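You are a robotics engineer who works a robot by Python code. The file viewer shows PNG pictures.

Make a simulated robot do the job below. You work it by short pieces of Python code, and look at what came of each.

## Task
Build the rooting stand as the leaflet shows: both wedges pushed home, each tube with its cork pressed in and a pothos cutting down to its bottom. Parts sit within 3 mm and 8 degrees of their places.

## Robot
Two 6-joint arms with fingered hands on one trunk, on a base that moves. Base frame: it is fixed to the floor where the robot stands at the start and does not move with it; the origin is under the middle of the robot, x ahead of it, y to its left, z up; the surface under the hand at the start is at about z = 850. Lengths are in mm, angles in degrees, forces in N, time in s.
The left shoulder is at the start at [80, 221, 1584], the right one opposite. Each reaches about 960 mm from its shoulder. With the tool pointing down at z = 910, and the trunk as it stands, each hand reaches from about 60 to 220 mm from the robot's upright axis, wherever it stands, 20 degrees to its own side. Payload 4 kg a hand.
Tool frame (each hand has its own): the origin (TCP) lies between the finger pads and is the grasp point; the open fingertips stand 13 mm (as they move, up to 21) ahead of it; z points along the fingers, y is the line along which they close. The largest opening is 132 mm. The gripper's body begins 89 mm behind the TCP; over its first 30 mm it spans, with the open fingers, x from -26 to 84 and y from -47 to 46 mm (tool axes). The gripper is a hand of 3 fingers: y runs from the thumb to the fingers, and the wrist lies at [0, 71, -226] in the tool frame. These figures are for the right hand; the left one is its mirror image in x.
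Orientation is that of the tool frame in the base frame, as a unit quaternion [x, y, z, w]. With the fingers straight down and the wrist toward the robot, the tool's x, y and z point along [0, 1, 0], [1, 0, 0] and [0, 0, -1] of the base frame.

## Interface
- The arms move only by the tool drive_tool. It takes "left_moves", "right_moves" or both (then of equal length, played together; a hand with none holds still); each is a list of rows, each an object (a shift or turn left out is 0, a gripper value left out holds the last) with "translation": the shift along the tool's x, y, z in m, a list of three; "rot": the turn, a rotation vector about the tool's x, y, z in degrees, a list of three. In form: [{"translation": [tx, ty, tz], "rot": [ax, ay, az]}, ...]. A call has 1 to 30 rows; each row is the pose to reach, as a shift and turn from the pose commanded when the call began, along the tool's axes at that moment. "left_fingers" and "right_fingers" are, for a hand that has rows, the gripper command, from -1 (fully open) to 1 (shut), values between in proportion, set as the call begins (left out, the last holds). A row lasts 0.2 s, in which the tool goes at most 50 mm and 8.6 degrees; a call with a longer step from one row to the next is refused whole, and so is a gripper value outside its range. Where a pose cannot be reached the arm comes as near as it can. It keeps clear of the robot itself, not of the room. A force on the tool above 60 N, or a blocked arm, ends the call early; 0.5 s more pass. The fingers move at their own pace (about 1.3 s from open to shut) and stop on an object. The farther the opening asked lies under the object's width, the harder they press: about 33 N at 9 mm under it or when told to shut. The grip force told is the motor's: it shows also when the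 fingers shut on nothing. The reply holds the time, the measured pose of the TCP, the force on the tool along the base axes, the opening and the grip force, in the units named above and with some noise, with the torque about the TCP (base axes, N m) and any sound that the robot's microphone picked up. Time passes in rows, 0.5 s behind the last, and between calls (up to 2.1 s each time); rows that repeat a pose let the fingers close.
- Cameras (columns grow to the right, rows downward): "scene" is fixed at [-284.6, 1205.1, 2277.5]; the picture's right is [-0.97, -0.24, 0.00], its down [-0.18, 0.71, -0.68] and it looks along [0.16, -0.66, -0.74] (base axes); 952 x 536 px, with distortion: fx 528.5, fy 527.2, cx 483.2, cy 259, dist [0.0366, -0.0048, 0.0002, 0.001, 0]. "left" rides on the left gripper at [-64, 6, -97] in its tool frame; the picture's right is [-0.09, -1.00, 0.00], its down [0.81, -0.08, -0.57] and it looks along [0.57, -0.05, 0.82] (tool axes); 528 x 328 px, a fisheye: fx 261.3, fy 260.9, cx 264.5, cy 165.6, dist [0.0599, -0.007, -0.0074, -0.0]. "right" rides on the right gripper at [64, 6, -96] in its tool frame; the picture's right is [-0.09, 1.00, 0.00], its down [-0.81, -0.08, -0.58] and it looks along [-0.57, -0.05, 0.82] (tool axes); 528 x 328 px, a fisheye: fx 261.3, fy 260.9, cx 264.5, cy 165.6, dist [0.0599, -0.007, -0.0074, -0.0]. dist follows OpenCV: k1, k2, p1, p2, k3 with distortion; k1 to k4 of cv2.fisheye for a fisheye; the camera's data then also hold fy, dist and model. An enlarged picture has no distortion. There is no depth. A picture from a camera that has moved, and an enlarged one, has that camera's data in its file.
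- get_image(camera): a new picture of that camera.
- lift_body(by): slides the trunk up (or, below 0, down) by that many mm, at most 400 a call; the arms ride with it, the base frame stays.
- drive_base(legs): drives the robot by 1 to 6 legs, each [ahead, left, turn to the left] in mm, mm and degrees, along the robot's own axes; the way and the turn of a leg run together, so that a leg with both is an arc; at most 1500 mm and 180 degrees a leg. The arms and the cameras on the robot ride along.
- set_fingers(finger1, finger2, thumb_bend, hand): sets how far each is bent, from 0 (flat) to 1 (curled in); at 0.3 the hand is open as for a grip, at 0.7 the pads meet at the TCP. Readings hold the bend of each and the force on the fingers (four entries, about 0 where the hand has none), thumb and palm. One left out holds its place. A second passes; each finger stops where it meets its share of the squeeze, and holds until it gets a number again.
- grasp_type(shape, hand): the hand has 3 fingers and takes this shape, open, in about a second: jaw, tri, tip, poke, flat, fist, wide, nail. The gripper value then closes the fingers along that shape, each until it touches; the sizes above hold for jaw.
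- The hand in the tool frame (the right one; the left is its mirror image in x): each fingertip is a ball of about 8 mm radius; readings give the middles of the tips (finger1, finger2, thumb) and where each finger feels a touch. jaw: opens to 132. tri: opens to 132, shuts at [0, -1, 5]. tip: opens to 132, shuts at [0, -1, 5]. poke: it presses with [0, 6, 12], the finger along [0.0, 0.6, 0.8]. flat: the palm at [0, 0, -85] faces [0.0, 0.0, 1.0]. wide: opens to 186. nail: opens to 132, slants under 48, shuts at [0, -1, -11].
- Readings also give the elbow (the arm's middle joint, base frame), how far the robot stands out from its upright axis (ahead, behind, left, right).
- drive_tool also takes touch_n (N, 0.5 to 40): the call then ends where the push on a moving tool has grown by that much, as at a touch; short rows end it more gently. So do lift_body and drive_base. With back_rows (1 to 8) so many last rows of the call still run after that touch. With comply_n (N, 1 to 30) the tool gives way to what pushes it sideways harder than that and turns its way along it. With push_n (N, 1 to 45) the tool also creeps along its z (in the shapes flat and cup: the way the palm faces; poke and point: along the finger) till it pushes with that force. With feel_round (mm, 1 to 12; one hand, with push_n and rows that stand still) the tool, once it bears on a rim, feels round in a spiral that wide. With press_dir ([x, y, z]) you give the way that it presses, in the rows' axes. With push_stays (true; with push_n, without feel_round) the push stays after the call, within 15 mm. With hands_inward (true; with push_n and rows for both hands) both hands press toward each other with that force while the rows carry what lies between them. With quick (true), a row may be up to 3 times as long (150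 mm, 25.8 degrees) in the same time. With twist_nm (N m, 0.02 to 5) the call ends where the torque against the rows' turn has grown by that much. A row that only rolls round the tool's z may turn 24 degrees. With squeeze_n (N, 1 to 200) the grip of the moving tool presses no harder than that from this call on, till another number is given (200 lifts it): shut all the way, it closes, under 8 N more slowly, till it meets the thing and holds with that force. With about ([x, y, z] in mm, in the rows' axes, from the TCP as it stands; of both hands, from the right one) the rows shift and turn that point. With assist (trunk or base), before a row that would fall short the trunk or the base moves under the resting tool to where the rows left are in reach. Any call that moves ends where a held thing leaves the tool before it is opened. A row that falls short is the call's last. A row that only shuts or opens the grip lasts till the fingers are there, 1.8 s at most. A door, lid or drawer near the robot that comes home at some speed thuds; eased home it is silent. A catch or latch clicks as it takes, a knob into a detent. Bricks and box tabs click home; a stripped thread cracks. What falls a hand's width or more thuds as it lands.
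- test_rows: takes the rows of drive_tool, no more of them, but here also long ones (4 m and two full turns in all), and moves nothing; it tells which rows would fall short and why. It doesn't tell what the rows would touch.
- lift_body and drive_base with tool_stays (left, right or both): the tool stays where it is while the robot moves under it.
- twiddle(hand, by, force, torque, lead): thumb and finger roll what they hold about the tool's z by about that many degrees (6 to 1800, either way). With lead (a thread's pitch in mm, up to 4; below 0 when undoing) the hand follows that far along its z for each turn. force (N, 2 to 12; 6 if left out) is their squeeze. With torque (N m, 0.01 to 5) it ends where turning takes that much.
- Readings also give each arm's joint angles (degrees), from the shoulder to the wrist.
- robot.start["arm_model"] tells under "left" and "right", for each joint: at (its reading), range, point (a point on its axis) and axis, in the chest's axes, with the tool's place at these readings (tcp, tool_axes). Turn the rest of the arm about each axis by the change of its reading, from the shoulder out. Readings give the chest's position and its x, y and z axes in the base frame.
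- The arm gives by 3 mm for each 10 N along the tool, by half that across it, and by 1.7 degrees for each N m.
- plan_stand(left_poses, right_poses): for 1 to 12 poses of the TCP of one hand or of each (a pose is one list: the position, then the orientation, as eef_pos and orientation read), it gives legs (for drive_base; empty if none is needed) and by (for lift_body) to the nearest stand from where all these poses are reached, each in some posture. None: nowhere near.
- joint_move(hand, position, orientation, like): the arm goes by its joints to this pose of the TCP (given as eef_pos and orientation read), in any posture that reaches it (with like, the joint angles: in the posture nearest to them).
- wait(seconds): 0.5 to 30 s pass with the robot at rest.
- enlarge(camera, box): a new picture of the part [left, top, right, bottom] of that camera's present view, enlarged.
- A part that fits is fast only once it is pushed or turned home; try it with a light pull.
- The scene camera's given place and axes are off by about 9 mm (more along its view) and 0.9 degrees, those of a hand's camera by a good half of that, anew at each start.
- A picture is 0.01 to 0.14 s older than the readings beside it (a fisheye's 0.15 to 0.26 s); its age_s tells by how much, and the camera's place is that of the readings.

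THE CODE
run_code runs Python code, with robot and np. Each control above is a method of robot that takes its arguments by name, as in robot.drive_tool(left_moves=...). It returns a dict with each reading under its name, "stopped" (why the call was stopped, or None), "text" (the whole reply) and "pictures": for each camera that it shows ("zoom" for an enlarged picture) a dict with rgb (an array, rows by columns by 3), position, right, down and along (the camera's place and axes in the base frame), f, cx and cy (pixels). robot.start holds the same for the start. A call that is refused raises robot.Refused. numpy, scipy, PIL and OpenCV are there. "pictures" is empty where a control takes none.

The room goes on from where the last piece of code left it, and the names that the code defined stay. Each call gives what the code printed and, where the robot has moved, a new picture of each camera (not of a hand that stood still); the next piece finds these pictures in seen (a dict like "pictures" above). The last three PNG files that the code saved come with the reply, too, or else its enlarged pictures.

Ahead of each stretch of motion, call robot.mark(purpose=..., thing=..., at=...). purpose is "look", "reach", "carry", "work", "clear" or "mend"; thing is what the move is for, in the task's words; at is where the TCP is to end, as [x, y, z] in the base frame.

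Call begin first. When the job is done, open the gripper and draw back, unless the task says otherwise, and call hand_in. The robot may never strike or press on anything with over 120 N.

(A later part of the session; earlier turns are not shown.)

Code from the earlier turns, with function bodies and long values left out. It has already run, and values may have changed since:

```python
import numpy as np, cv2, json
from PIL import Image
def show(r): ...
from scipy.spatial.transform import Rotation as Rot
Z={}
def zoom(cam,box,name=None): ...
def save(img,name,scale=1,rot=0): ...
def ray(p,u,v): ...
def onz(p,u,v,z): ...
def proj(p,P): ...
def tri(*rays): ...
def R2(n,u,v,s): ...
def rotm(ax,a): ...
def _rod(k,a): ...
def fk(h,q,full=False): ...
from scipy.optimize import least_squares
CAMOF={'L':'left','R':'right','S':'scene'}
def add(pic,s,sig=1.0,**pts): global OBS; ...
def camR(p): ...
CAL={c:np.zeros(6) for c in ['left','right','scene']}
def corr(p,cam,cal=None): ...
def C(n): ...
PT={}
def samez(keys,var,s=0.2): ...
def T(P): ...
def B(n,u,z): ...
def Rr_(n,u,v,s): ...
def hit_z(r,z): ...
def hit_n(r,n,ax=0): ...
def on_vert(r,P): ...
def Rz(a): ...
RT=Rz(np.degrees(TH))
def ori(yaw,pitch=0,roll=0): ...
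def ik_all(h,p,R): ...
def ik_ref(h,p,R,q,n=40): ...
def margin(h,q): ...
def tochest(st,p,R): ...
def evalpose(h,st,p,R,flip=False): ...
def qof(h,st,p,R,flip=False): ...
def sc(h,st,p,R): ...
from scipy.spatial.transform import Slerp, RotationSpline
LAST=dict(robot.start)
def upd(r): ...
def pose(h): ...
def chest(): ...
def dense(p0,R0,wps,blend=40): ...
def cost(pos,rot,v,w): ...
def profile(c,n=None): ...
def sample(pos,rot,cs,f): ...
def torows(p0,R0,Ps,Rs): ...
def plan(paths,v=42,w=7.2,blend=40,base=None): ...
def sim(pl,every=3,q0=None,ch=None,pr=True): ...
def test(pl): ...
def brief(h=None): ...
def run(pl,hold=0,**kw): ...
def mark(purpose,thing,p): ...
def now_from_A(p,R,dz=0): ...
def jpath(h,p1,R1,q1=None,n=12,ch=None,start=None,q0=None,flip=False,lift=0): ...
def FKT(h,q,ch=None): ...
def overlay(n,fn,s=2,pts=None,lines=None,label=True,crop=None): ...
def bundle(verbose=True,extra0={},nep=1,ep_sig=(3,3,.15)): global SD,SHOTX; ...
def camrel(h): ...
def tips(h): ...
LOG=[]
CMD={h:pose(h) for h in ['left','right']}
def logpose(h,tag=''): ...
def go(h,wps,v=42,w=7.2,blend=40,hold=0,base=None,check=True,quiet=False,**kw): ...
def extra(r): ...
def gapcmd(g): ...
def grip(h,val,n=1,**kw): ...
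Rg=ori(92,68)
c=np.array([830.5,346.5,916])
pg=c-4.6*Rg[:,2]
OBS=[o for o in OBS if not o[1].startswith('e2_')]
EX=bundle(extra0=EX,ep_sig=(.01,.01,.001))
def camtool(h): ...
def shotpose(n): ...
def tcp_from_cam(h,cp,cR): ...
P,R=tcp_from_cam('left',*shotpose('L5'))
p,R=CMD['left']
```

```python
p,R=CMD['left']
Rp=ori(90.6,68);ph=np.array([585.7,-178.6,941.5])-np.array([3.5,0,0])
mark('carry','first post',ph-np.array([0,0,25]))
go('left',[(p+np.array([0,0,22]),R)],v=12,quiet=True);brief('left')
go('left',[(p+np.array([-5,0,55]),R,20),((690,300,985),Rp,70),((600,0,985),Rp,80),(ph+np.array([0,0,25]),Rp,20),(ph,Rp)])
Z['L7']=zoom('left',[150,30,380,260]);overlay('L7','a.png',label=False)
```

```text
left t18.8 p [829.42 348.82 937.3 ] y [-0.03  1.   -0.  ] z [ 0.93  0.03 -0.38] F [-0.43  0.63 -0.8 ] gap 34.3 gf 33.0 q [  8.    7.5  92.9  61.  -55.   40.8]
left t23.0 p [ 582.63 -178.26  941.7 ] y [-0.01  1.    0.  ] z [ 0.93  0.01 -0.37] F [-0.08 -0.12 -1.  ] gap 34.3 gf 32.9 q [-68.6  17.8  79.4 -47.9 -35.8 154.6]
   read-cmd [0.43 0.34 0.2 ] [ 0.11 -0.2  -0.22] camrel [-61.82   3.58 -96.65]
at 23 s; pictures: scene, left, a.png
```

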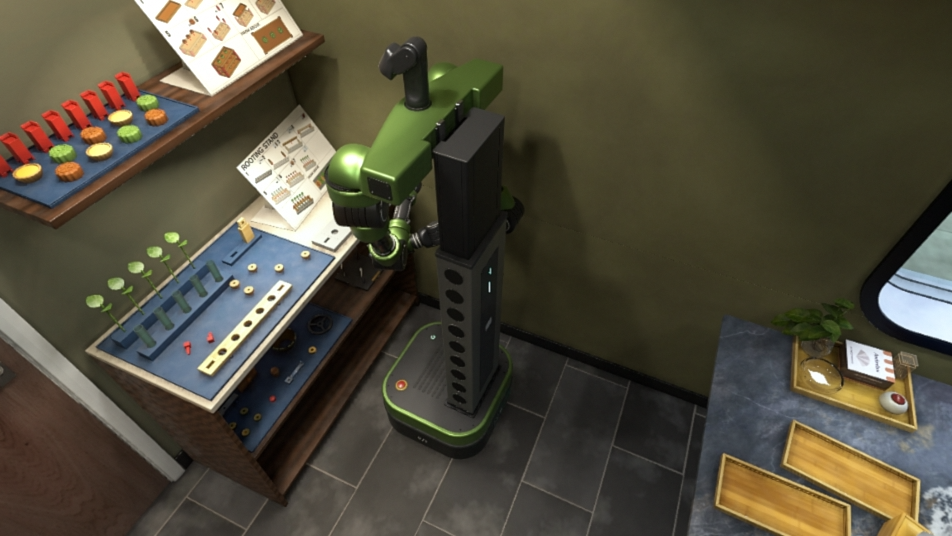

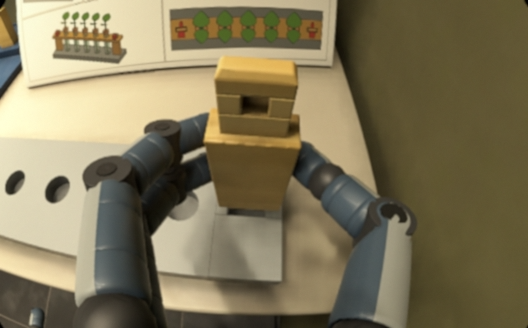

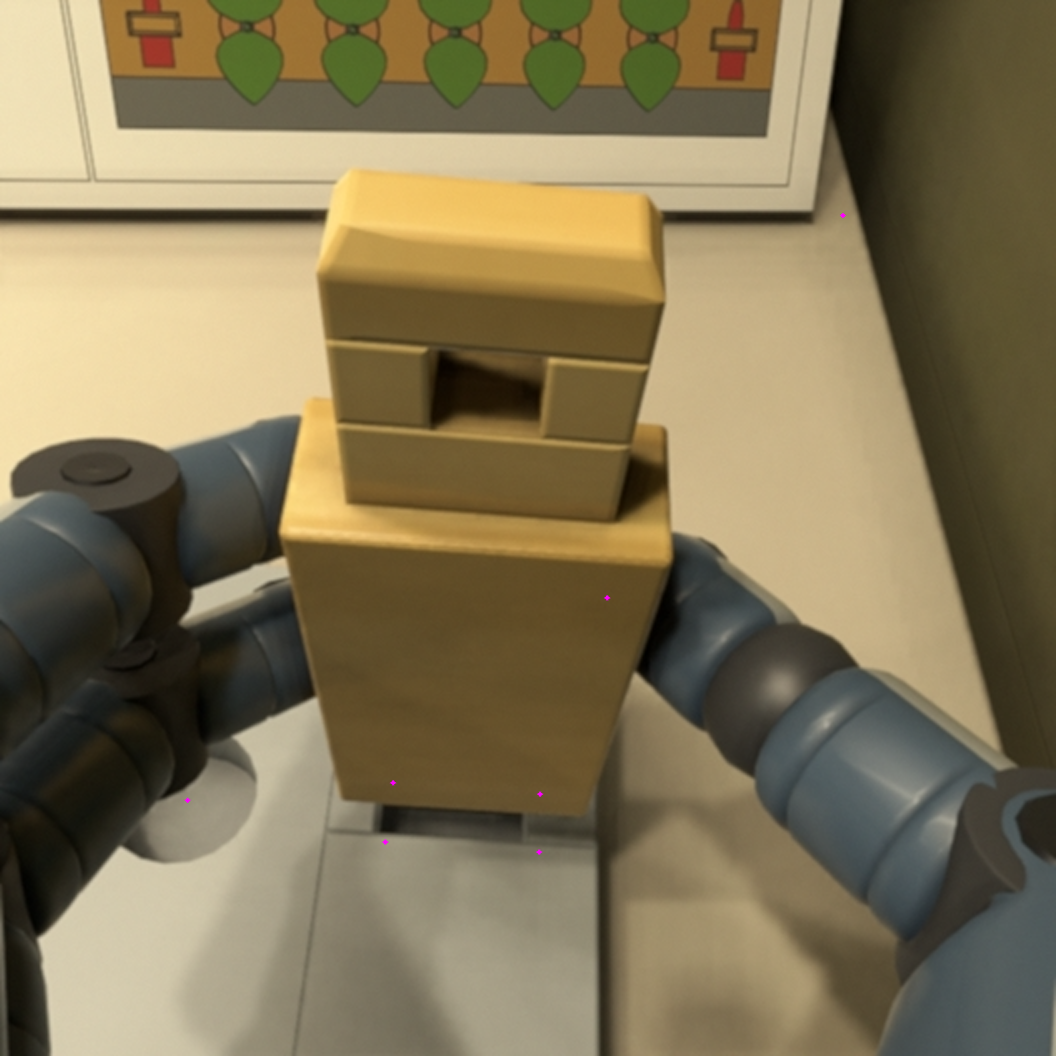

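```python
from scipy.ndimage import map_coordinates, gaussian_filter
def pj(pic,c): return np.stack([pic['cx']+pic['f']*c[:,0]/c[:,2],pic['cy']+pic['f']*c[:,1]/c[:,2]],1)
def line(a,b,n=10,m=0.1):
    a=np.array(a,float);b=np.array(b,float);t=np.linspace(m,1-m,n)[:,None];d=(b-a)/np.linalg.norm(b-a)
    return a+(b-a)*t,np.tile(d,(n,1))
def arc(c,r,n=24,a0=0,a1=360):
    a=np.radians(a0+(np.arange(n)+.5)*(a1-a0)/n)
    return np.array(c,float)+r*np.stack([np.cos(a),np.sin(a),0*a],1),np.stack([-np.sin(a),np.cos(a),0*a],1)
def cylsil(cam,z0,z1,r,n=10,c=(0,0),sides=(1,-1)):
    d=np.array(cam[:2])-np.array(c);L=np.linalg.norm(d);a=np.arctan2(d[1],d[0]);b=np.arccos(min(0.999,r/L));out=[]
    for s in sides:
        x,y=c[0]+r*np.cos(a+s*b),c[1]+r*np.sin(a+s*b);out.append(line((x,y,z0),(x,y,z1),n,0.0))
    return cat(out)
def cat(L): return np.vstack([l[0] for l in L]),np.vstack([l[1] for l in L])
def xf(PTs,p,R): return PTs[0]@R.T+p,PTs[1]@R.T
def prep(n,sig=1.0):
    pic=Z[n]
    if pic.get('_s')!=sig:
        pic['_g']=np.stack([gaussian_filter(np.sqrt(pic['rgb'][...,k].astype(float)+8)*16,sig) for k in range(3)],-1);pic['_s']=sig
    return pic
def edgefit(fn,x0,prior,steps=(12,7,4,2.5),thr=1.5,masks={},sig=1.0,sp=0.5,xprior=None):
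    """fn(x)->{pic:(points,tangents) in camera axes}. returns x, sd, info"""
    x=np.array(x0,float);xp=x.copy() if xprior is None else np.array(xprior,float);prior=np.array(prior,float)
    for Wd in steps:
        M={};D=fn(x)
        for n,(P,Tn) in D.items():
            pic=prep(n,sig);uv=pj(pic,P);t=pj(pic,P+0.05*Tn)-uv;t/=np.linalg.norm(t,axis=1)[:,None];nr=np.stack([-t[:,1],t[:,0]],1)
            s=np.arange(-Wd-1,Wd+1.01,0.25);prof=0
            for k in(-2,0,2):
                q=uv[:,None,:]+nr[:,None,:]*s[None,:,None]+t[:,None,:]*k
                prof=prof+np.stack([map_coordinates(pic['_g'][...,c],[q[...,1],q[...,0]],order=1,mode='nearest') for c in range(3)],-1)/3
            g=np.linalg.norm(prof[:,4:]-prof[:,:-4],axis=2);ss=s[2:-2]
            pk=np.zeros_like(g,bool);pk[:,1:-1]=(g[:,1:-1]>=g[:,:-2])&(g[:,1:-1]>g[:,2:])
            sc_=np.where(pk,np.sqrt(g)*np.exp(-0.5*(ss/(0.8*Wd))**2),0);i=sc_.argmax(1);ar=np.arange(len(i))
            ok=(sc_[ar,i]>0)&(g[ar,i]>thr);H,Wi=pic['rgb'].shape[:2]
            ok&=(uv[:,0]>3)&(uv[:,0]<Wi-4)&(uv[:,1]>3)&(uv[:,1]<H-4)&(P[:,2]>5)
            if n in masks: ok&=~masks[n][np.clip(uv[:,1].round().astype(int),0,H-1),np.clip(uv[:,0].round().astype(int),0,Wi-1)]
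            M[n]=(ok,uv+nr*ss[i][:,None],nr)
        def res(x,split=False):
            D=fn(x);rs={n:((pj(Z[n],D[n][0])-M[n][1])*M[n][2]).sum(1) for n in M}
            if split: return rs
            return np.concatenate([rs[n][M[n][0]]/sp for n in M]+[np.repeat((x-xp)/prior/2,4)])
        sol=least_squares(res,x,loss='cauchy' if Wd<8 else 'soft_l1',f_scale=max(1.2,Wd/3),x_scale=prior);x=sol.x
    rs=res(x,True);allr=np.concatenate([rs[n][M[n][0]] for n in M]);sd=np.sqrt(np.diag(np.linalg.pinv(sol.jac.T@sol.jac)))
    global FITV;FITV={n:(pj(Z[n],fn(x)[n][0]),M[n][0],rs[n]) for n in M}
    return x,sd,'n=%d/%d in=%d med=%.2f'%(len(allr),sum(len(M[n][0]) for n in M),(np.abs(allr)<1).sum(),np.median(np.abs(allr)))
VIS={}
def keepvis():
    for n,v in FITV.items(): VIS.setdefault(n,[]).append(v)
def showfit(n,fn,s=1.5,extra=None):
    im=cv2.resize(Z[n]['rgb'],None,fx=s,fy=s,interpolation=cv2.INTER_CUBIC).copy()
    for uv,ok,r in VIS.pop(n,[]):
        for (u,v),o,ri in zip((uv+0.5)*s-0.5,ok,r):
            if abs(u)<5000 and abs(v)<5000: cv2.circle(im,(int(u*16),int(v*16)),24,((0,255,0) if abs(ri)<1 else (255,0,0)) if o else (0,0,255),-1,cv2.LINE_AA,4)
    if extra is not None:
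        for (u,v) in (extra+0.5)*s-0.5: cv2.circle(im,(int(u*16),int(v*16)),20,(255,0,255),-1,cv2.LINE_AA,4)
    Image.fromarray(im).save(fn)
def rv(a): return Rot.from_rotvec(np.radians(a)).as_matrix()
def tocam(PTs,cp,cR): return (PTs[0]-cp)@cR,PTs[1]@cR
# post model; dims d: half width, half thick, tenon half width, eye half width, eye bottom, eye top, top z, top half thickness, body height
def post_model(d,back=True):
    hw,ht,tw,ew,e0,e1,zt,tt,hb=d
    L=[line((-ht,-hw,0),(-ht,hw,0)),line((-ht+.3,hw,0),(-ht+.3,hw,hb),16),line((-ht+.3,-hw,0),(-ht+.3,-hw,hb),16),
       line((-5,-tw,hb),(-5,tw,hb)),line((-5,tw,hb),(-5,tw,e1+5),12),line((-5,-tw,hb),(-5,-tw,e1+5),12),
       line((-5,ew,e0),(-5,tw,e0),4,.2),line((-5,-ew,e0),(-5,-tw,e0),4,.2),line((-5,-ew,e1),(-5,ew,e1),5,.2),line((-5,ew,e0),(-5,ew,e1),4,.2),line((-5,-ew,e0),(-5,-ew,e1),4,.2),
       line((tt,-tw+2,zt),(tt,tw-2,zt)),line((-ht,hw,hb),(ht,hw,hb),5,.2),line((-ht,-hw,hb),(ht,-hw,hb),5,.2),line((ht,tw+2,hb),(ht,hw-1,hb),2,.25),line((ht,-tw-2,hb),(ht,-hw+1,hb),2,.25)]
    return cat(L)
PD=np.array([19,8.5,13,4.8,82,91.6,101,3.5,70])
cams={n:shotpose(n) for n in ['L5','L4_post']}
def fn(x):
    R=rv([0,0,x[3]]);m=xf(post_model(x[4:]),x[:3],R);return {n:tocam(m,*cams[n]) for n in cams}
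x,sd,info=edgefit(fn,np.r_[830.9,346.6,868.7,2,PD],[2,1,1,1]+[.5,.5,.5,.5,1,1,2,1,1],steps=(8,5,3,2));keepvis();print(x,sd,info)
PD=x[4:].copy();post1_pick=x[:4].copy()
showfit('L5','a.png',1.5);VIS.clear()
Z['L7w']=zoom('left',[0,60,420,328]);overlay('L7w','b.png',label=False)
```

```text
[831.35 347.04 868.17   2.11  19.06   8.84  13.16   4.78  81.77  92.23 100.68   4.36  69.88] [0.18 0.02 0.28 0.18 0.04 0.13 0.04 0.04 0.23 0.23 0.58 0.85 0.23] n=242/242 in=238 med=0.25
at 23 s; pictures: a.png, b.png
```

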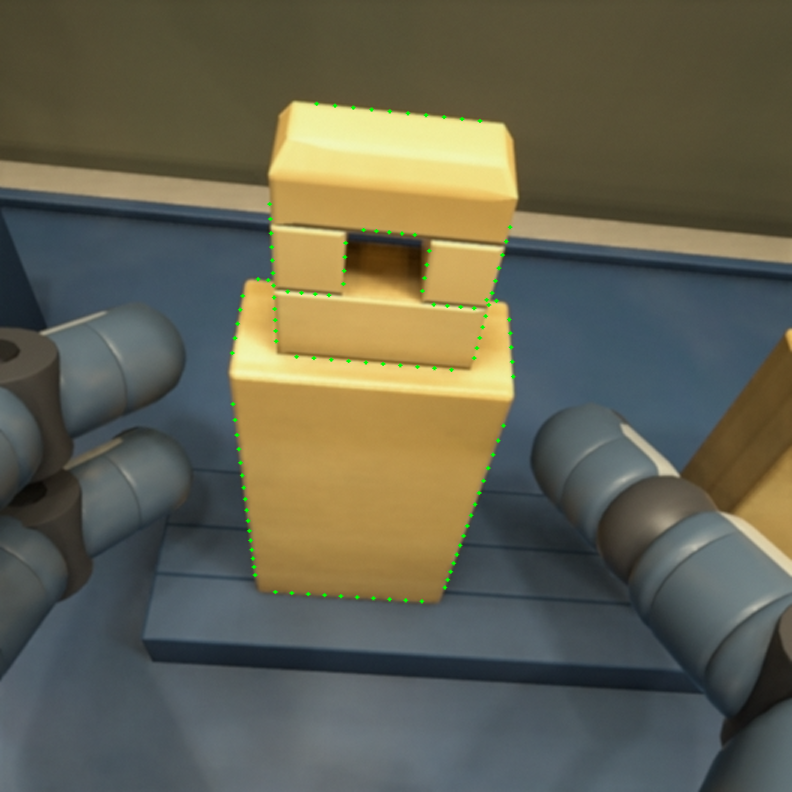

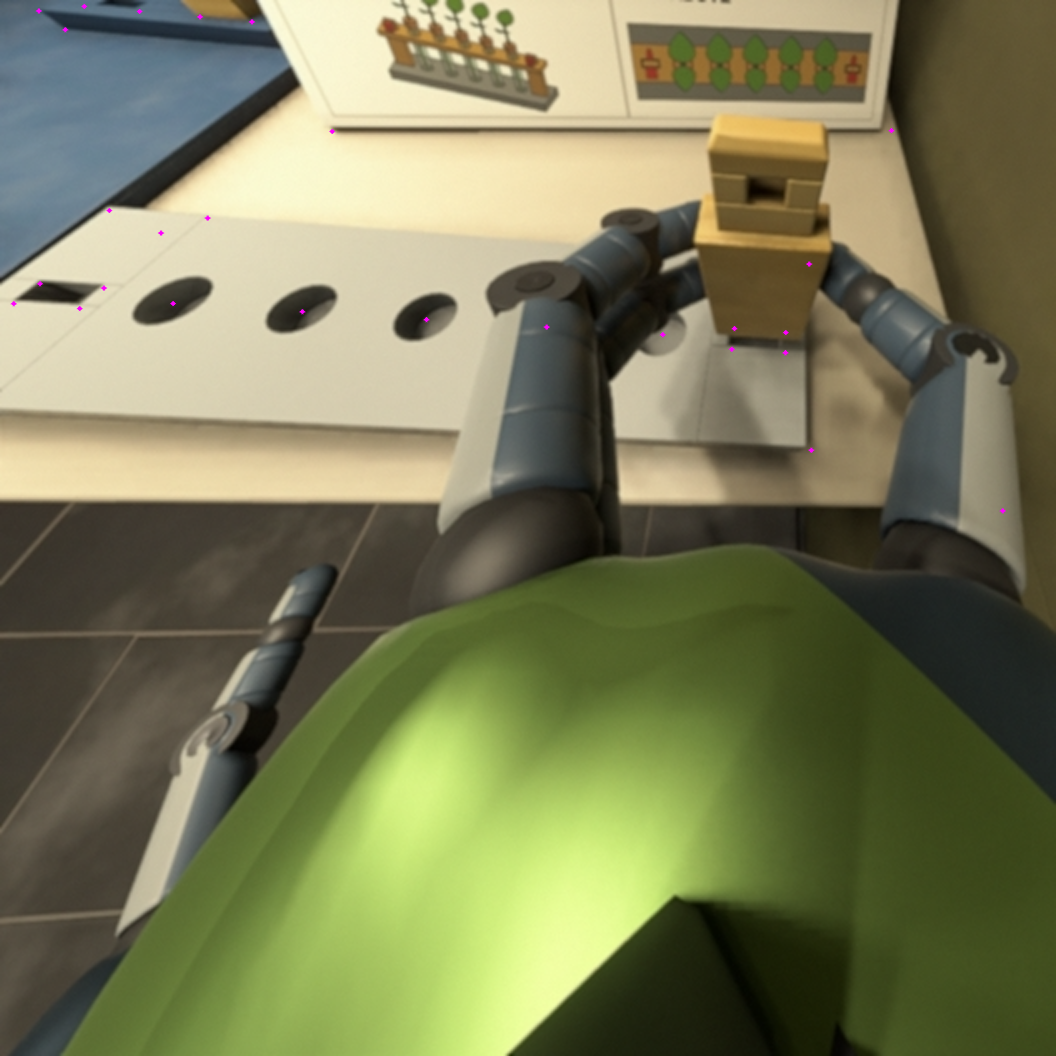

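```python
add('L7',2,m2_nl=(377,833),m2_nr=(524,841))
add('L7w',2,bh1=(173,301),bh2=(301,309),bh3=(425,316),b_nr=(806,447),b_fl=(108,207),m1_fl=(40,281),m1_fr=(103,286),m1_nr=(78,305))
OBS=[o for o in OBS if not o[1].startswith('lf_')]
EX=bundle(extra0=EX,ep_sig=(.01,.01,.001))
for k in sorted(PT):
    if k[:2] in('m1','m2','bh','b_','bl','tu'): print(k,T(PT[k]))
def rect(cx,cy,hx,hy,z=0,n=(4,7)):
    return [line((cx-hx,cy-hy,z),(cx-hx,cy+hy,z),n[1]),line((cx+hx,cy-hy,z),(cx+hx,cy+hy,z),n[1]),line((cx-hx,cy-hy,z),(cx+hx,cy-hy,z),n[0],.2),line((cx-hx,cy+hy,z),(cx+hx,cy+hy,z),n[0],.2)]
def base_model(d):
    hw,hl,pit,rh,mu,mhx,mhy,seam=d
    L=rect(0,0,hw,hl,0,(8,40))+rect(0,mu,mhx,mhy)+rect(0,-mu,mhx,mhy)+[arc((0,pit*k,0),rh,20) for k in range(-2,3)]
    return cat(L)
names=['R_base','R_near','R1_base','R2_base','R3_m','L_E','L7','L7w','L1_base']
cams={n:shotpose(n) for n in names};grp={'R_base':0,'R_near':0,'R1_base':1,'R2_base':2,'R3_m':3,'L_E':4,'L7':5,'L7w':5,'L1_base':6}
c0=T(PT['bh3'])
def fn(x):
    m=xf(base_model(x[4:12]),x[:3],rv([0,0,x[3]]));out={}
    for n in names:
        s=x[12+6*grp[n]:18+6*grp[n]];out[n]=tocam(m,cams[n][0]+s[:3],rv(s[3:])@cams[n][1])
    return out
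x,sd,info=edgefit(fn,np.r_[c0,0.5,50,186.5,56.2,12.5,160.6,5.4,13.5,0,np.zeros(42)],[1,1,1,.5]+[1,1,.2,.5,1,.5,.5,1]+[.4,.4,.4,.06,.06,.06]*7,steps=(4,3,2));keepvis();print(x[:12],sd[:12],info);print(x[12:].reshape(-1,6))
BD=x[4:12].copy();BASE=(x[:3].copy(),rv([0,0,x[3]]));s=x[12+30:18+30];cam7=(cams['L7'][0]+s[:3],rv(s[3:])@cams['L7'][1])
def fit_post(n,cam,p0,R0,prior=(3,3,3,3,3,3),steps=(14,8,4,2.5)):
    def fn(x): return {n:tocam(xf(post_model(PD),p0+x[:3],rv(x[3:])@R0),*cam)}
    x,sd,info=edgefit(fn,np.zeros(6),prior,steps=steps);keepvis();print('post',p0+x[:3],np.degrees(Rot.from_matrix(rv(x[3:])@R0).as_rotvec()),sd,info)
    return p0+x[:3],rv(x[3:])@R0
def pnp(n,cam,pts,s,p0,R0):
    P=np.array([a for a,b in pts],float);uv=(np.array([b for a,b in pts],float)+.5)/s-.5
    r=least_squares(lambda x:np.r_[(pj(Z[n],(P@(rv(x[3:])@R0).T+p0+x[:3]-cam[0])@cam[1])-uv).ravel(),x/20],np.zeros(6));print('pnp rms',np.sqrt((r.fun**2).mean()).round(2))
    return p0+r.x[:3],rv(r.x[3:])@R0
pp,pR=pnp('L7',cam7,[((-8.8,19,0),(340,799)),((-8.8,-19,0),(587,815)),((-5,13.1,69.9),(346,501)),((-5,-13.1,69.9),(615,520)),((-5,4.8,92),(427,347)),((-5,-4.8,92),(548,357)),((8.8,19,69.9),(305,397)),((8.8,-19,69.9),(667,427))],2,np.array([586,-178,892.]),np.eye(3))
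pp,pR=fit_post('L7',cam7,pp,pR,steps=(5,3,2))
print('mortise',BASE[0]+BASE[1]@[0,-BD[4],0]);print('tcp vis',tcp_from_cam('left',*cam7)[0],CMD['left'][0])
showfit('L7','a.png',1.5);VIS.clear()
```

```text
rms 0.47 cons max 0.94 epoch [ 0.  0. -0.] [0.01 0.01 0.  ] shot max [1.29 1.95 2.03 0.05 0.02 0.08]
left [ 2.55 -1.24 -7.89 -0.32  0.46 -0.08] +- [0.8  0.76 1.26 0.08 0.07 0.08]
right [-5.91  2.87  0.31 -0.24  0.75  0.14] +- [1.07 1.07 1.28 0.13 0.11 0.1 ]
scene [-4.41  6.3  14.95 -0.23  0.17 -0.79] +- [3.45 4.22 3.61 0.11 0.1  0.09]
  bad S_post ph_nl_top [-0.62 -3.  ]
{'zb': 868.58, 'zt': 848.65, 'zc': 876.66, 'zr': 875.58, 'ztube': 970.66, 'zch': 895.79, 'zm': 856.16, 'zrim': 859.46, 'zph': 869.44, 'zw': 871.12, 'zwt': 861.35, 'zth': 885.22}
b_fl [631.88 169.83 868.47]
b_fl_bot [632.65 169.47 848.94]
b_fr [ 635.58 -202.84  868.59]
b_nl [532.13 168.8  868.51]
b_nl_bot [533.15 168.43 848.7 ]
b_nr [ 536.09 -203.71  868.6 ]
bh1 [582.66  95.63 868.54]
bh2 [583.24  39.55 868.52]
bh3 [583.82 -16.45 868.59]
bh4 [584.5  -72.52 868.59]
bh5 [ 584.97 -128.84  868.61]
bl_f [632.26 121.79 868.6 ]
bl_n [532.88 121.01 868.61]
m1_fl [587.59 156.91 868.59]
m1_fr [587.72 129.85 868.66]
m1_nl [577.08 156.75 868.59]
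m1_nr [577.02 129.8  868.56]
m2_fl [ 591.18 -163.95  868.58]
m2_fr [ 591.13 -190.51  868.57]
m2_nl [ 580.02 -164.14  868.56]
m2_nr [ 580.3  -190.3   868.66]
tube1 [775.42 464.82 970.67]
tube2 [772.92 535.13 970.7 ]
tube3 [770.19 605.46 970.67]
tube4 [767.92 675.53 970.65]
tube5 [765.41 745.72 970.63]
[583.87 -16.63 868.42   0.57  50.03 186.35  56.15  13.05 160.34   5.5   13.54  -0.  ] [0.2  0.2  0.3  0.03 0.05 0.17 0.05 0.02 0.15 0.04 0.04 1.  ] n=1257/2160 in=1203 med=0.24
[[ 0.35 -0.25  0.5   0.1   0.03  0.  ]
 [-0.08 -0.15  0.08  0.03  0.04 -0.05]
 [-0.06  0.07 -0.14  0.02  0.03 -0.02]
 [ 0.16  0.19 -0.1  -0.12 -0.02  0.1 ]
 [-0.21  0.25 -0.02  0.03  0.03 -0.01]
 [-0.14  0.06 -0.03 -0.03  0.04  0.01]
 [ 0.01 -0.14 -0.15  0.01  0.01 -0.01]]
pnp rms 0.96
post [ 584.38 -178.86  892.21] [-1.07 -1.79  0.28] [0.07 0.06 0.1  0.04 0.06 0.2 ] n=120/121 in=105 med=0.29
mortise [ 585.45 -176.97  868.42]
tcp vis [ 581.6  -179.87  940.23] [ 582.2 -178.6  941.5]
at 23 s; pictures: a.png
```

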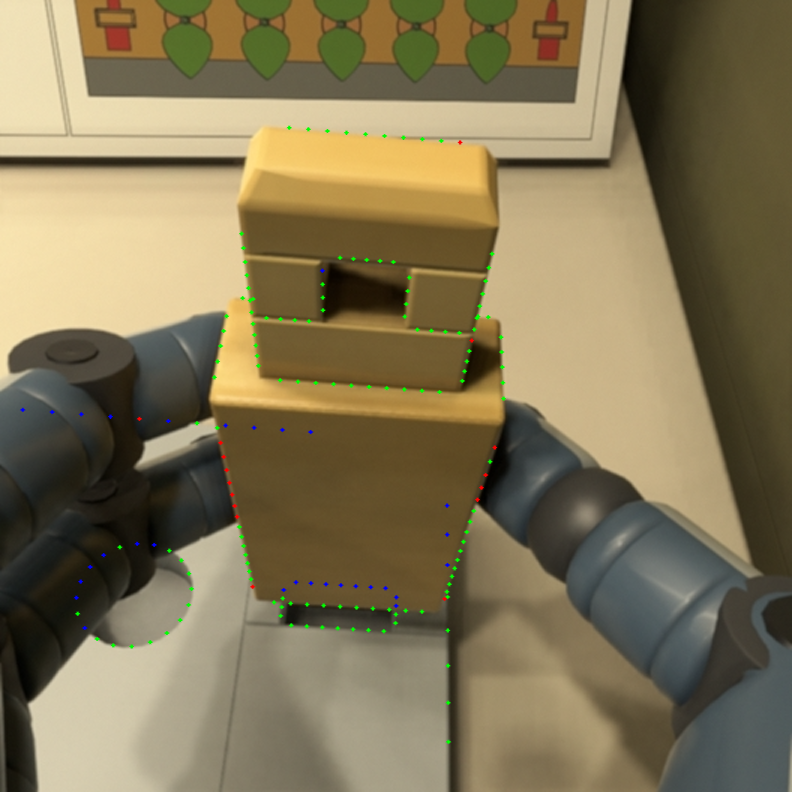

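```python
def mover(h,cam,pp,pR):
    """returns f(target p,R of the part)->commanded TCP pose"""
    Pv,Rv=tcp_from_cam(h,*cam);Pc,Rc=CMD[h]
    def f(tp,tR=None):
        dR=np.eye(3) if tR is None else tR@pR.T
        return Pc+(np.array(tp,float)+dR@(Pv-pp)-Pv),dR@Rc
    return f
def creep(h,p1,R1=None,step=1.5,hold=0,quiet=False,**kw):
    p0,R0=CMD[h];R1=R0 if R1 is None else R1
    n=max(1,int(np.ceil(np.linalg.norm(p1-p0)/step)));n=min(n,30-hold);f=np.arange(1,n+1)/n
    Ps=p0+np.outer(f,p1-p0);Rs=Slerp([0,1],Rot.from_matrix([R0,R1]))(f).as_matrix()
    if 'fingers' in kw: kw[h+'_fingers']=kw.pop('fingers')
    b=pose(h)[0];t0=LAST['time']
    r=run({h:(p0,R0,Ps,Rs)},hold=hold,**kw)
    CMD[h]=(np.array(p1,float),R1) if not(r['stopped'] or 'push_n' in kw or 'comply_n' in kw) else (pose(h)[0],R1)
    if not quiet: brief(h);print('   moved',pose(h)[0]-b,'asked',p1-p0,'M',RT.T@np.array(LAST[h+'_moment']))
    return r
mR_=BASE[0]+BASE[1]@[0,-BD[4],0]
f=mover('left',cam7,pp,pR);up=np.array([0,0,1.])
go('left',[f(mR_+16*up,BASE[1])],v=8,quiet=True)
r=creep('left',*f(mR_-0.5*up,BASE[1]),step=1.5,touch_n=5)
Z['L8']=zoom('left',[150,30,380,260]);save(Z['L8'],'a.png',1.5)
```

```text
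left t26.5 p [ 585.45 -178.6   915.2 ] y [-0.02  1.    0.02] z [ 0.92  0.02 -0.4 ] F [-0.57  0.29 -0.8 ] gap 34.3 gf 33.1 q [-68.1  18.4  75.7 -48.4 -34.8 157. ]
   moved [  1.83  -0.96 -17.5 ] asked [  0.    0.  -16.5] M [ 0.01 -0.01 -0.01]
at 27 s; pictures: scene, left, a.png
```

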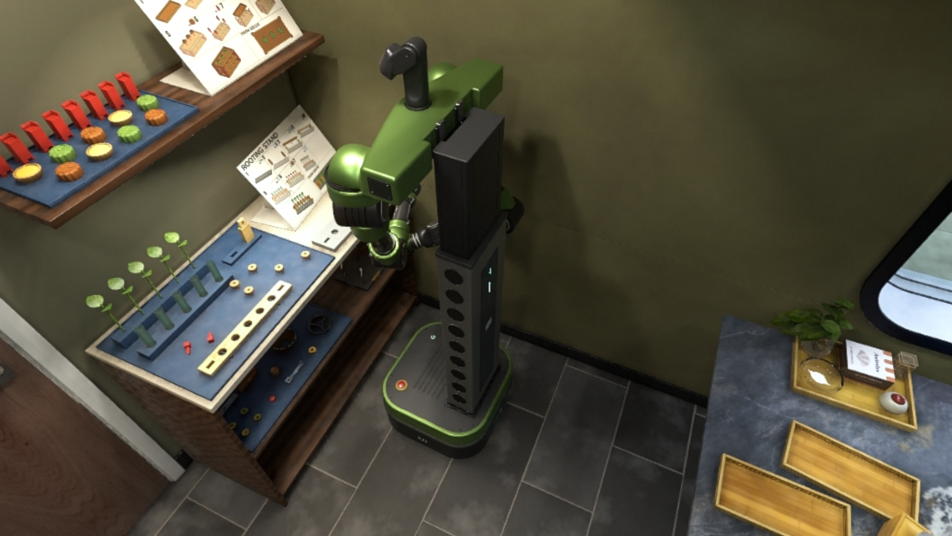

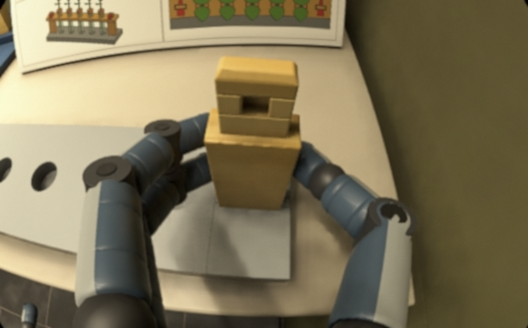

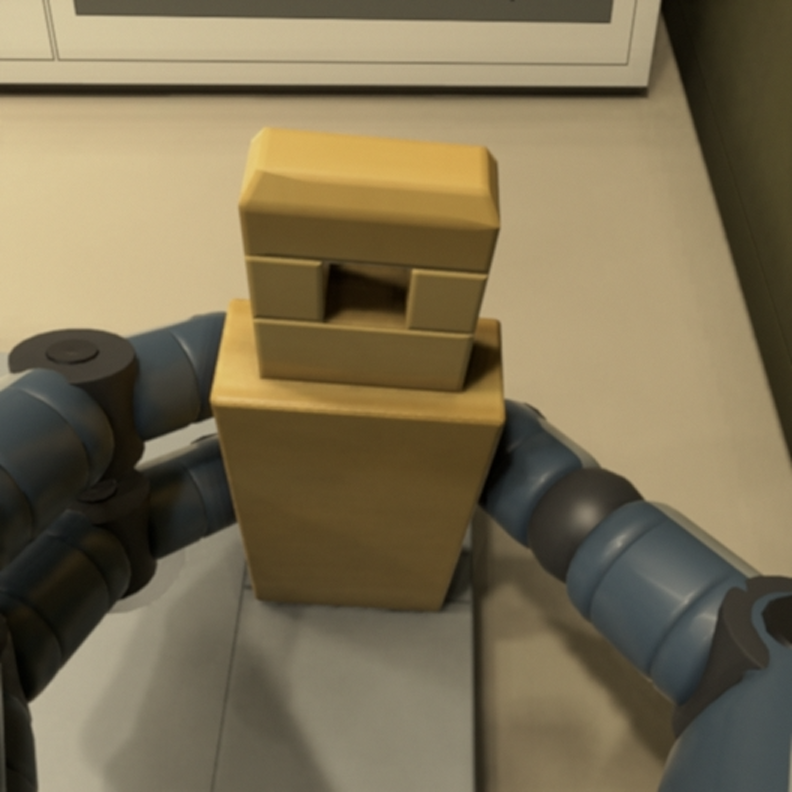

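```python
def camguess(n):
    q=C(n);return RT.T@q['position'],RT.T@camR(q)
def locate(names,model,steps=(12,7,4,2.5),prior=(1.3,1.3,1.3,.12,.12,.12),cam=None,masks={}):
    if isinstance(names,str): names=[names]
    cp,cR=camguess(names[0]) if cam is None else cam
    def fn(x):
        m=model(cp+x[:3]) if callable(model) else model
        return {n:tocam(m,cp+x[:3],rv(x[3:])@cR) for n in names}
    x,sd,info=edgefit(fn,np.zeros(6),prior,steps=steps,masks=masks);keepvis();print('cam',x,sd,info)
    return cp+x[:3],rv(x[3:])@cR
def inhand(cam,pp,pR): return cam[1].T@(pp-cam[0]),cam[1].T@pR
def fromcam(cam,ih): return cam[0]+cam[1]@ih[0],cam[1]@ih[1]
ihp=inhand(cam7,pp,pR)
mark('work','first post',CMD['left'][0]-[0,0,2])
r=creep('left',CMD['left'][0]-np.array([0,0,6]),step=0.7,touch_n=12)
Z['L9']=zoom('left',[150,30,380,260]);Z['L9w']=zoom('left',[0,100,200,260])
cam9=locate(['L9','L9w'],xf(base_model(BD),*BASE));pp9,pR9=fit_post('L9',cam9,*fromcam(cam9,ihp),steps=(8,4,2.5));print(mR_)
showfit('L9','a.png',1.5);VIS.clear()
```

```text
>> stopped in row 9 (left hand): the force on the tool changed by as much as was asked; the commanded pose now lies on the row's line, as far along as the tool got ["stopped in row 9 (left hand): the force on the tool changed by as much as was asked; the commanded pose now lies on the row's line, as far along as the tool got"]
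left t29.2 p [ 585.26 -178.13  915.3 ] y [-0.02  1.    0.02] z [ 0.92  0.03 -0.4 ] F [0.14 1.35 2.2 ] gap 35.0 gf 33.3 q [-68.1  18.6  75.2 -49.1 -34.5 157.4]
   moved [-0.2   0.47  0.1 ] asked [ 0.  0. -6.] M [0.   0.04 0.  ]
cam [-0.27 -2.09 -0.2  -0.16  0.02  0.05] [0.24 0.21 0.23 0.06 0.08 0.04] n=132/480 in=113 med=0.29
post [ 586.1  -177.72  867.48] [-0.07  0.4   0.95] [0.07 0.07 0.07 0.05 0.06 0.19] n=121/121 in=96 med=0.31
[ 585.45 -176.97  868.42]
at 29 s; pictures: scene, a.png
```

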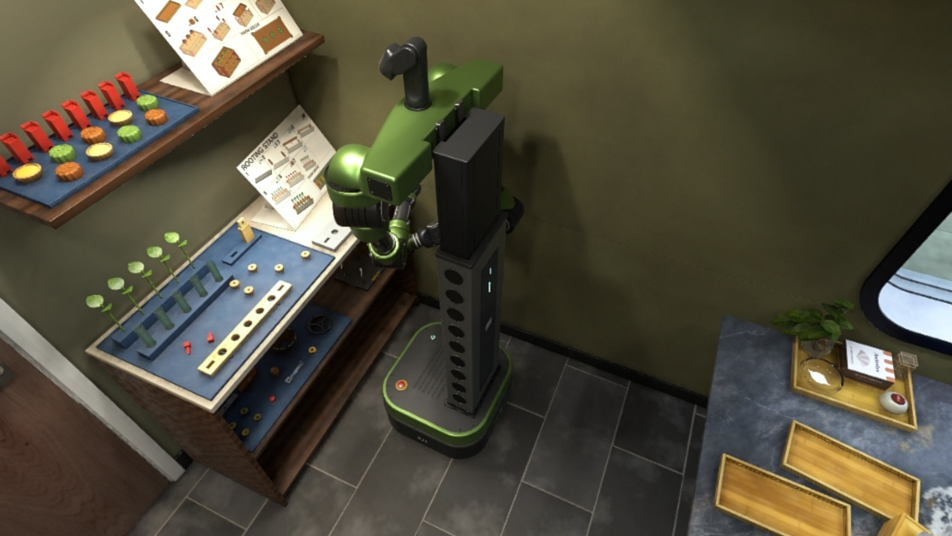

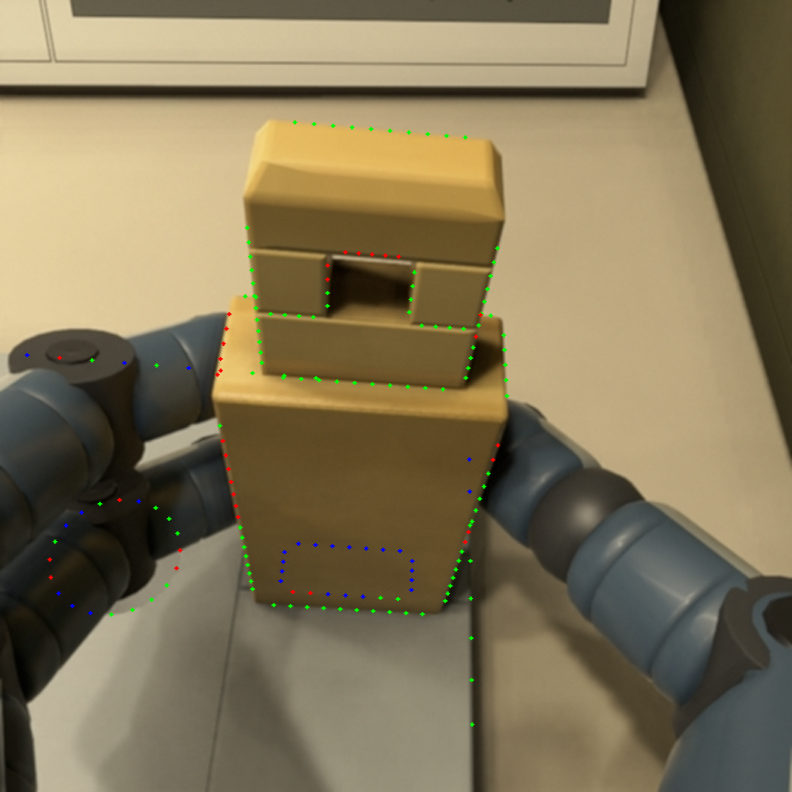

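```python
def creep(h,p1,R1=None,step=1.5,hold=0,quiet=False,**kw):
    p0,R0=CMD[h];R1=R0 if R1 is None else R1;p1=np.array(p1,float)
    n=max(1,int(np.ceil(np.linalg.norm(p1-p0)/step)));n=min(n,30-hold);f=np.arange(1,n+1)/n
    Ps=p0+np.outer(f,p1-p0);Rs=Slerp([0,1],Rot.from_matrix([R0,R1]))(f).as_matrix()
    if 'fingers' in kw: kw[h+'_fingers']=kw.pop('fingers')
    b=pose(h)[0]
    r=run({h:(p0,R0,Ps,Rs)},hold=hold,**kw)
    if 'push_n' in kw or 'comply_n' in kw: CMD[h]=(pose(h)[0],R1)
    elif r['stopped']:
        d=(p1-p0)/np.linalg.norm(p1-p0);CMD[h]=(p0+d*((pose(h)[0]-p0)@d),R1)
    else: CMD[h]=(p1,R1)
    if not quiet: brief(h);print('   moved',pose(h)[0]-b,'asked',p1-p0,'M',RT.T@np.array(LAST[h+'_moment']))
    return r
def extra(r):
    known=('time:','left_','right_','trunk travel','robot x','stands out','chest ','left joints','right joints')
    t=[l for l in r['text'].split('\n') if not l.startswith(known)]
    if t or r['stopped']: print('  >>',t if t else r['stopped'])
p,R=CMD['left']
mark('clear','first post',p-50*R[:,2])
grip('left',gapcmd(60))
c2=(T(PT['t2_bl'])+T(PT['t2_br']))/2+np.array([5,0.2,0]);print(c2)
Rg=ori(92,68);pg=np.array([c2[0]+1.0,c2[1]+0.5,917])-4.4*Rg[:,2]
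mark('reach','second post',pg)
go('left',[(p-55*R[:,2]+np.array([0,0,8]),R,25),((560,0,975),Rg,80),((680,262,975),Rg,70),(pg-45*Rg[:,2],Rg,25),(pg,Rg)])
Z['L10']=zoom('left',[150,30,380,260])
cam10=camguess('L10');pp,pR=fit_post('L10',cam10,np.array([c2[0],c2[1],869.]),rv([0,0,2]),prior=(3,3,3,.3,.3,1),steps=(20,12,6,3))
P,R=tcp_from_cam('left',*cam10);print('post centre in tool',R.T@(pp+[0,0,P[2]-1.7-pp[2]]-P),LAST['left_fingertips'])
showfit('L10','a.png',1.5)
```

```text
left t31.5 p [ 586.8  -177.72  914.  ] y [-0.02  1.    0.02] z [ 0.92  0.02 -0.4 ] F [0.22 0.45 0.4 ] gap 59.5 gf 0.1 q [-68.   18.5  75.1 -49.2 -34.3 157.6]
   tips [[-12.7, 37.5, 4.9], [12.3, 37.6, 4.5], [-0.4, -38.4, 4.1]] ff [0.0, 0.0, 0.0, 0.0, 0.0, 0.0] []
[833.64 266.17 939.44]
left t36.6 p [830.58 267.14 917.8 ] y [-0.04  1.    0.  ] z [ 0.93  0.04 -0.38] F [-0.16  0.27 -0.5 ] gap 59.4 gf 0.0 q [ -2.8   7.3  90.   56.5 -44.2  44.7]
   read-cmd [ 0.02  0.61 -0.85] [0.16 0.19 0.11] camrel [-63.82   6.08 -97.42]
post [832.03 266.77 868.57] [0.   0.14 2.13] [0.06 0.05 0.07 0.04 0.06 0.18] n=120/121 in=120 med=0.23
post centre in tool [ 1.03 -0.69  1.98] [[-12.7, 37.5, 4.9], [12.3, 37.6, 4.5], [-0.4, -38.4, 4.1]]
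at 37 s; pictures: scene, left, a.png
```

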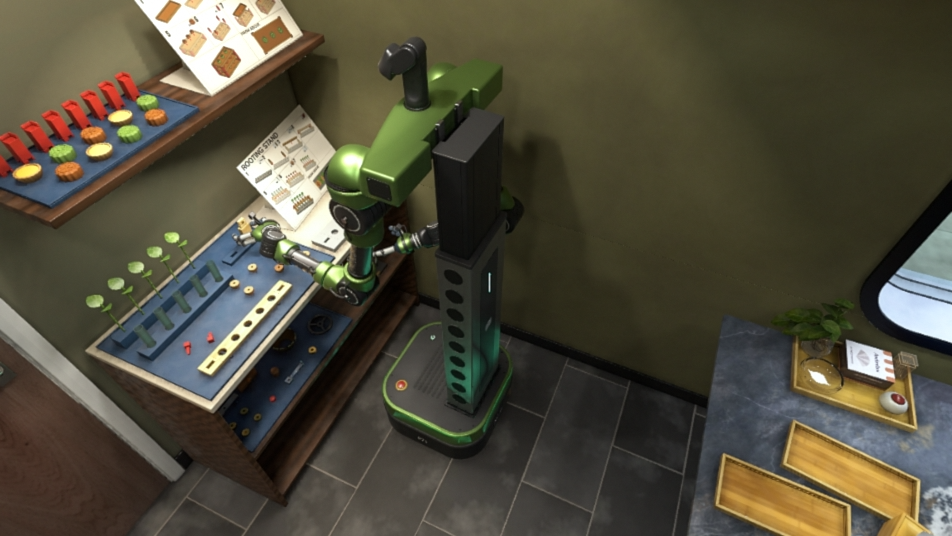

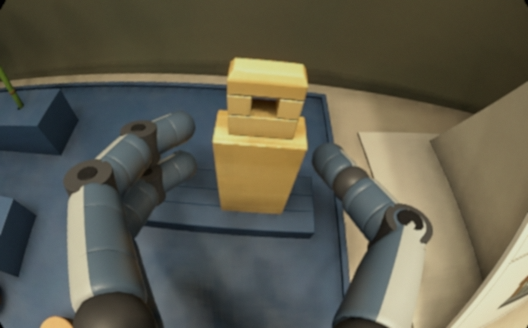

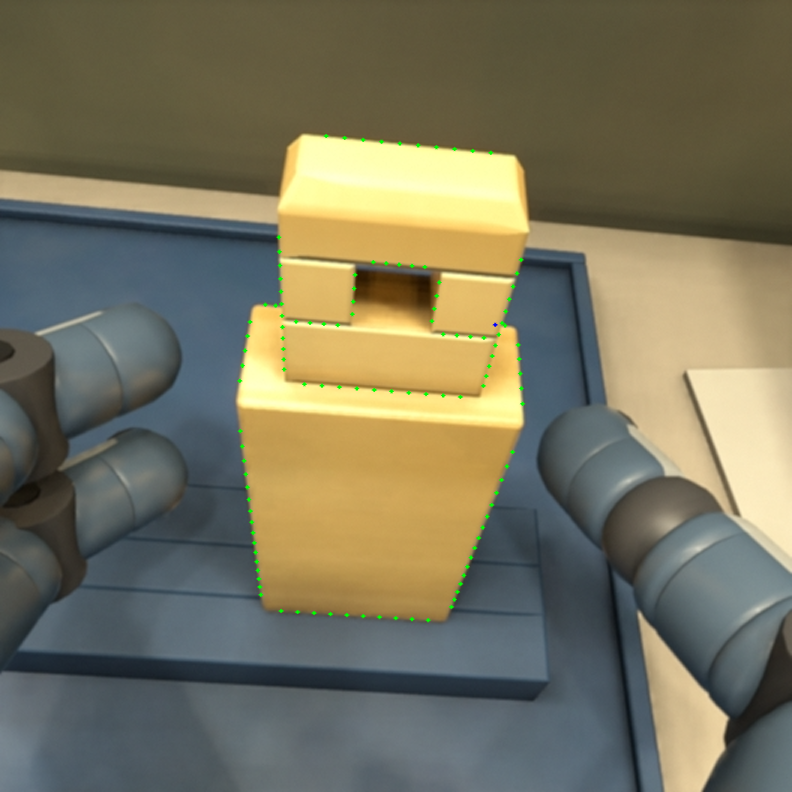

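```python
t_,Rm=camtool('left');a=t_+Rm@(ihp[0]+ihp[1]@[0,0,47.5]);print('post1 mid in tool',a)
p,R=CMD['left']
go('left',[(p+R@np.array([-0.7,-0.69-a[1],-2.0]),R)],hold=3,fingers=1.0)
print(LAST['left_fingertips'],LAST['left_finger forces'])
assert 32<LAST['left_finger_gap']<39
p,R=CMD['left']
mL_=BASE[0]+BASE[1]@[0,BD[4],0]
Rp=ori(90.6,69);ph=mL_+np.array([-2.5,0,49+22])
mark('carry','second post',ph-np.array([0,0,22]))
go('left',[(p+np.array([0,0,20]),R,6),(p+np.array([-5,0,50]),R,20),((690,240,975),Rp,60),(ph+np.array([0,0,25]),Rp,20),(ph,Rp)],v=32)
Z['L11']=zoom('left',[150,30,380,260]);Z['L11w']=zoom('left',[300,100,528,300])
cam11=locate(['L11','L11w'],xf(base_model(BD),*BASE));pp,pR=fit_post('L11',cam11,*fromcam(cam11,ihp),steps=(20,12,6,3));print(mL_)
showfit('L11','a.png',1.5);showfit('L11w','b.png',1.5)
```

```text
post1 mid in tool [-0.03  1.87  1.38]
left t38.1 p [829.65 264.2  919.7 ] y [-0.04  1.    0.  ] z [ 0.93  0.04 -0.38] F [-0.16 -0.75  0.6 ] gap 34.6 gf 33.2 q [ -3.2   7.1  90.5  56.1 -44.1  45.3]
   read-cmd [ 0.58  0.28 -0.35] [0.16 0.19 0.11] camrel [-63.24   5.43 -96.74]
[[-11.5, 25.1, 5.7], [12.2, 26.4, 4.9], [-0.5, -24.2, 2.7]] [8.9, 8.2, 0.0, 0.1, 17.1, 0.0]
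left t41.9 p [581.89 144.16 937.5 ] y [-0.01  1.   -0.  ] z [ 0.93  0.01 -0.36] F [-0.61 -0.53 -0.9 ] gap 34.8 gf 33.2 q [-37.7 -24.1 122.3   9.  -24.5  94.8]
   read-cmd [ 2.1   0.46 -1.92] [-0.21  0.1  -0.06] camrel [-63.35   6.89 -98.4 ]
cam [-0.6  -1.15  0.28 -0.06  0.25 -0.17] [0.33 0.15 0.31 0.04 0.12 0.03] n=215/480 in=183 med=0.27
post [582.8  146.06 887.51] [-0.72 -0.86 -2.02] [0.09 0.06 0.08 0.04 0.08 0.23] n=121/121 in=111 med=0.31
[582.29 143.7  868.42]
at 42 s; pictures: scene, left, a.png, b.png
```

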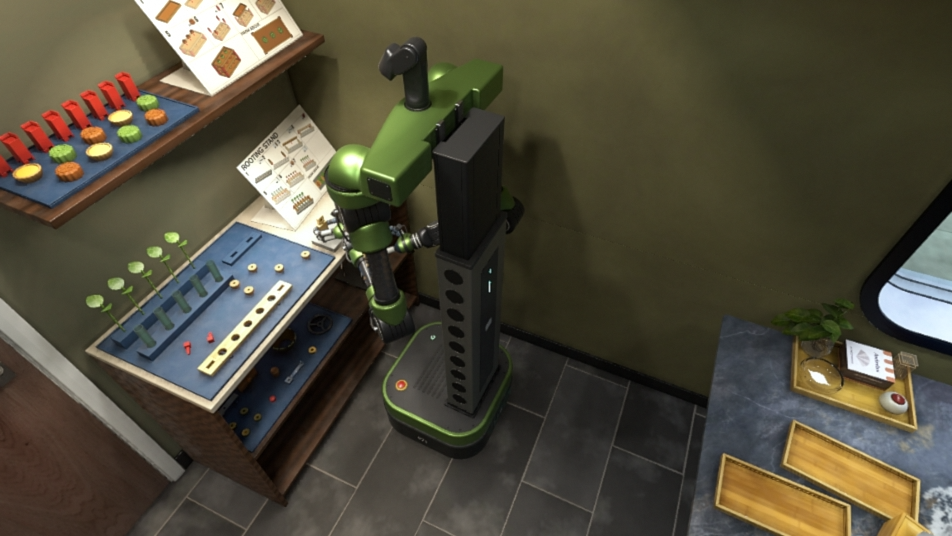

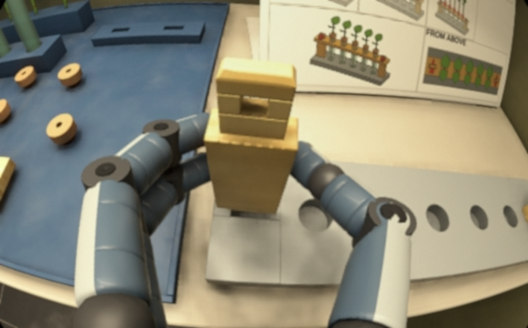

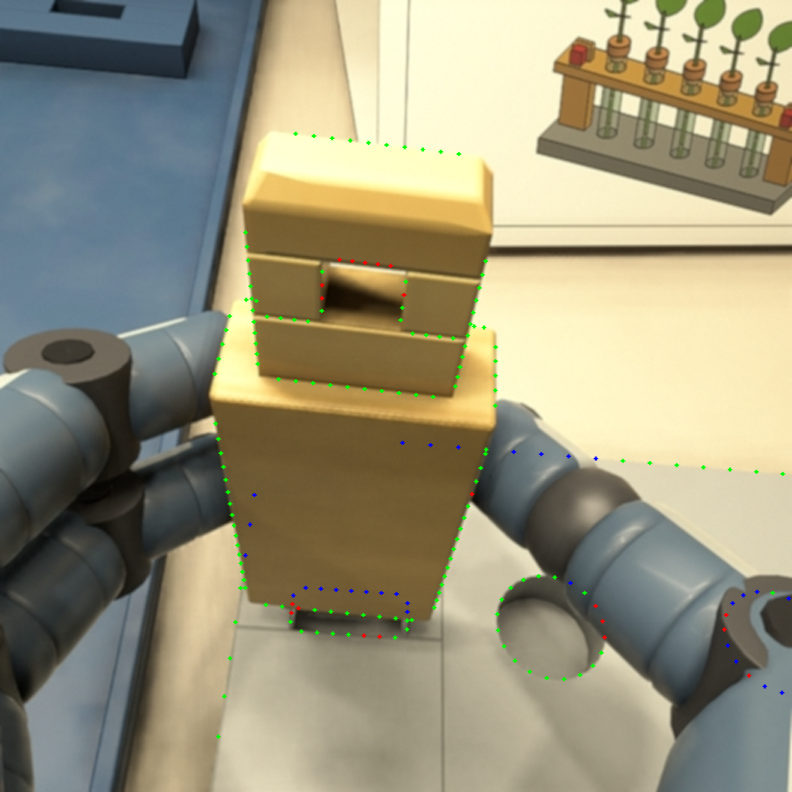

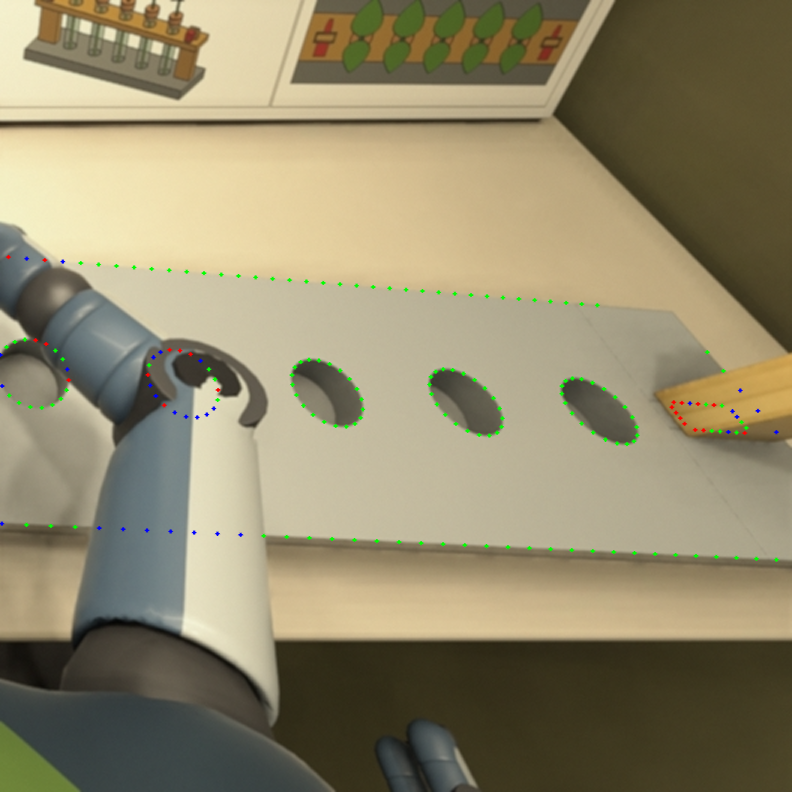

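```python
ihp=inhand(cam11,pp,pR)
f=mover('left',cam11,pp,pR)
go('left',[f(mL_+15*up,BASE[1])],v=8,quiet=True)
mark('work','second post',f(mL_,BASE[1])[0])
r=creep('left',*f(mL_-6*up,BASE[1]),step=1.1,touch_n=9)
Z['L12']=zoom('left',[150,30,380,260]);Z['L12w']=zoom('left',[300,100,528,300])
cam12=locate(['L12','L12w'],xf(base_model(BD),*BASE));pp,pR=fit_post('L12',cam12,*fromcam(cam12,ihp),steps=(12,6,3));print(mL_)
showfit('L12','a.png',1.3);VIS.clear()
```

```text
>> ["stopped in row 20 (left hand): the force on the tool changed by as much as was asked; the commanded pose now lies on the row's line, as far along as the tool got"]
left t47.7 p [581.89 140.08 918.6 ] y [-0.05  1.    0.01] z [ 0.93  0.05 -0.36] F [0.12 0.43 2.3 ] gap 34.8 gf 32.9 q [-40.7 -22.8 118.5  -4.5 -22.3 108.3]
   moved [ -0.9   -0.59 -16.3 ] asked [  0.   0. -21.] M [ 0.05  0.01 -0.05]
cam [ 0.09  0.02  0.39 -0.07  0.26 -0.05] [0.26 0.12 0.28 0.04 0.1  0.03] n=194/480 in=172 med=0.25
post [583.06 143.21 867.61] [0.15 0.49 0.8 ] [0.07 0.07 0.07 0.05 0.06 0.2 ] n=121/121 in=112 med=0.26
[582.29 143.7  868.42]
at 48 s; pictures: scene, left, a.png
```

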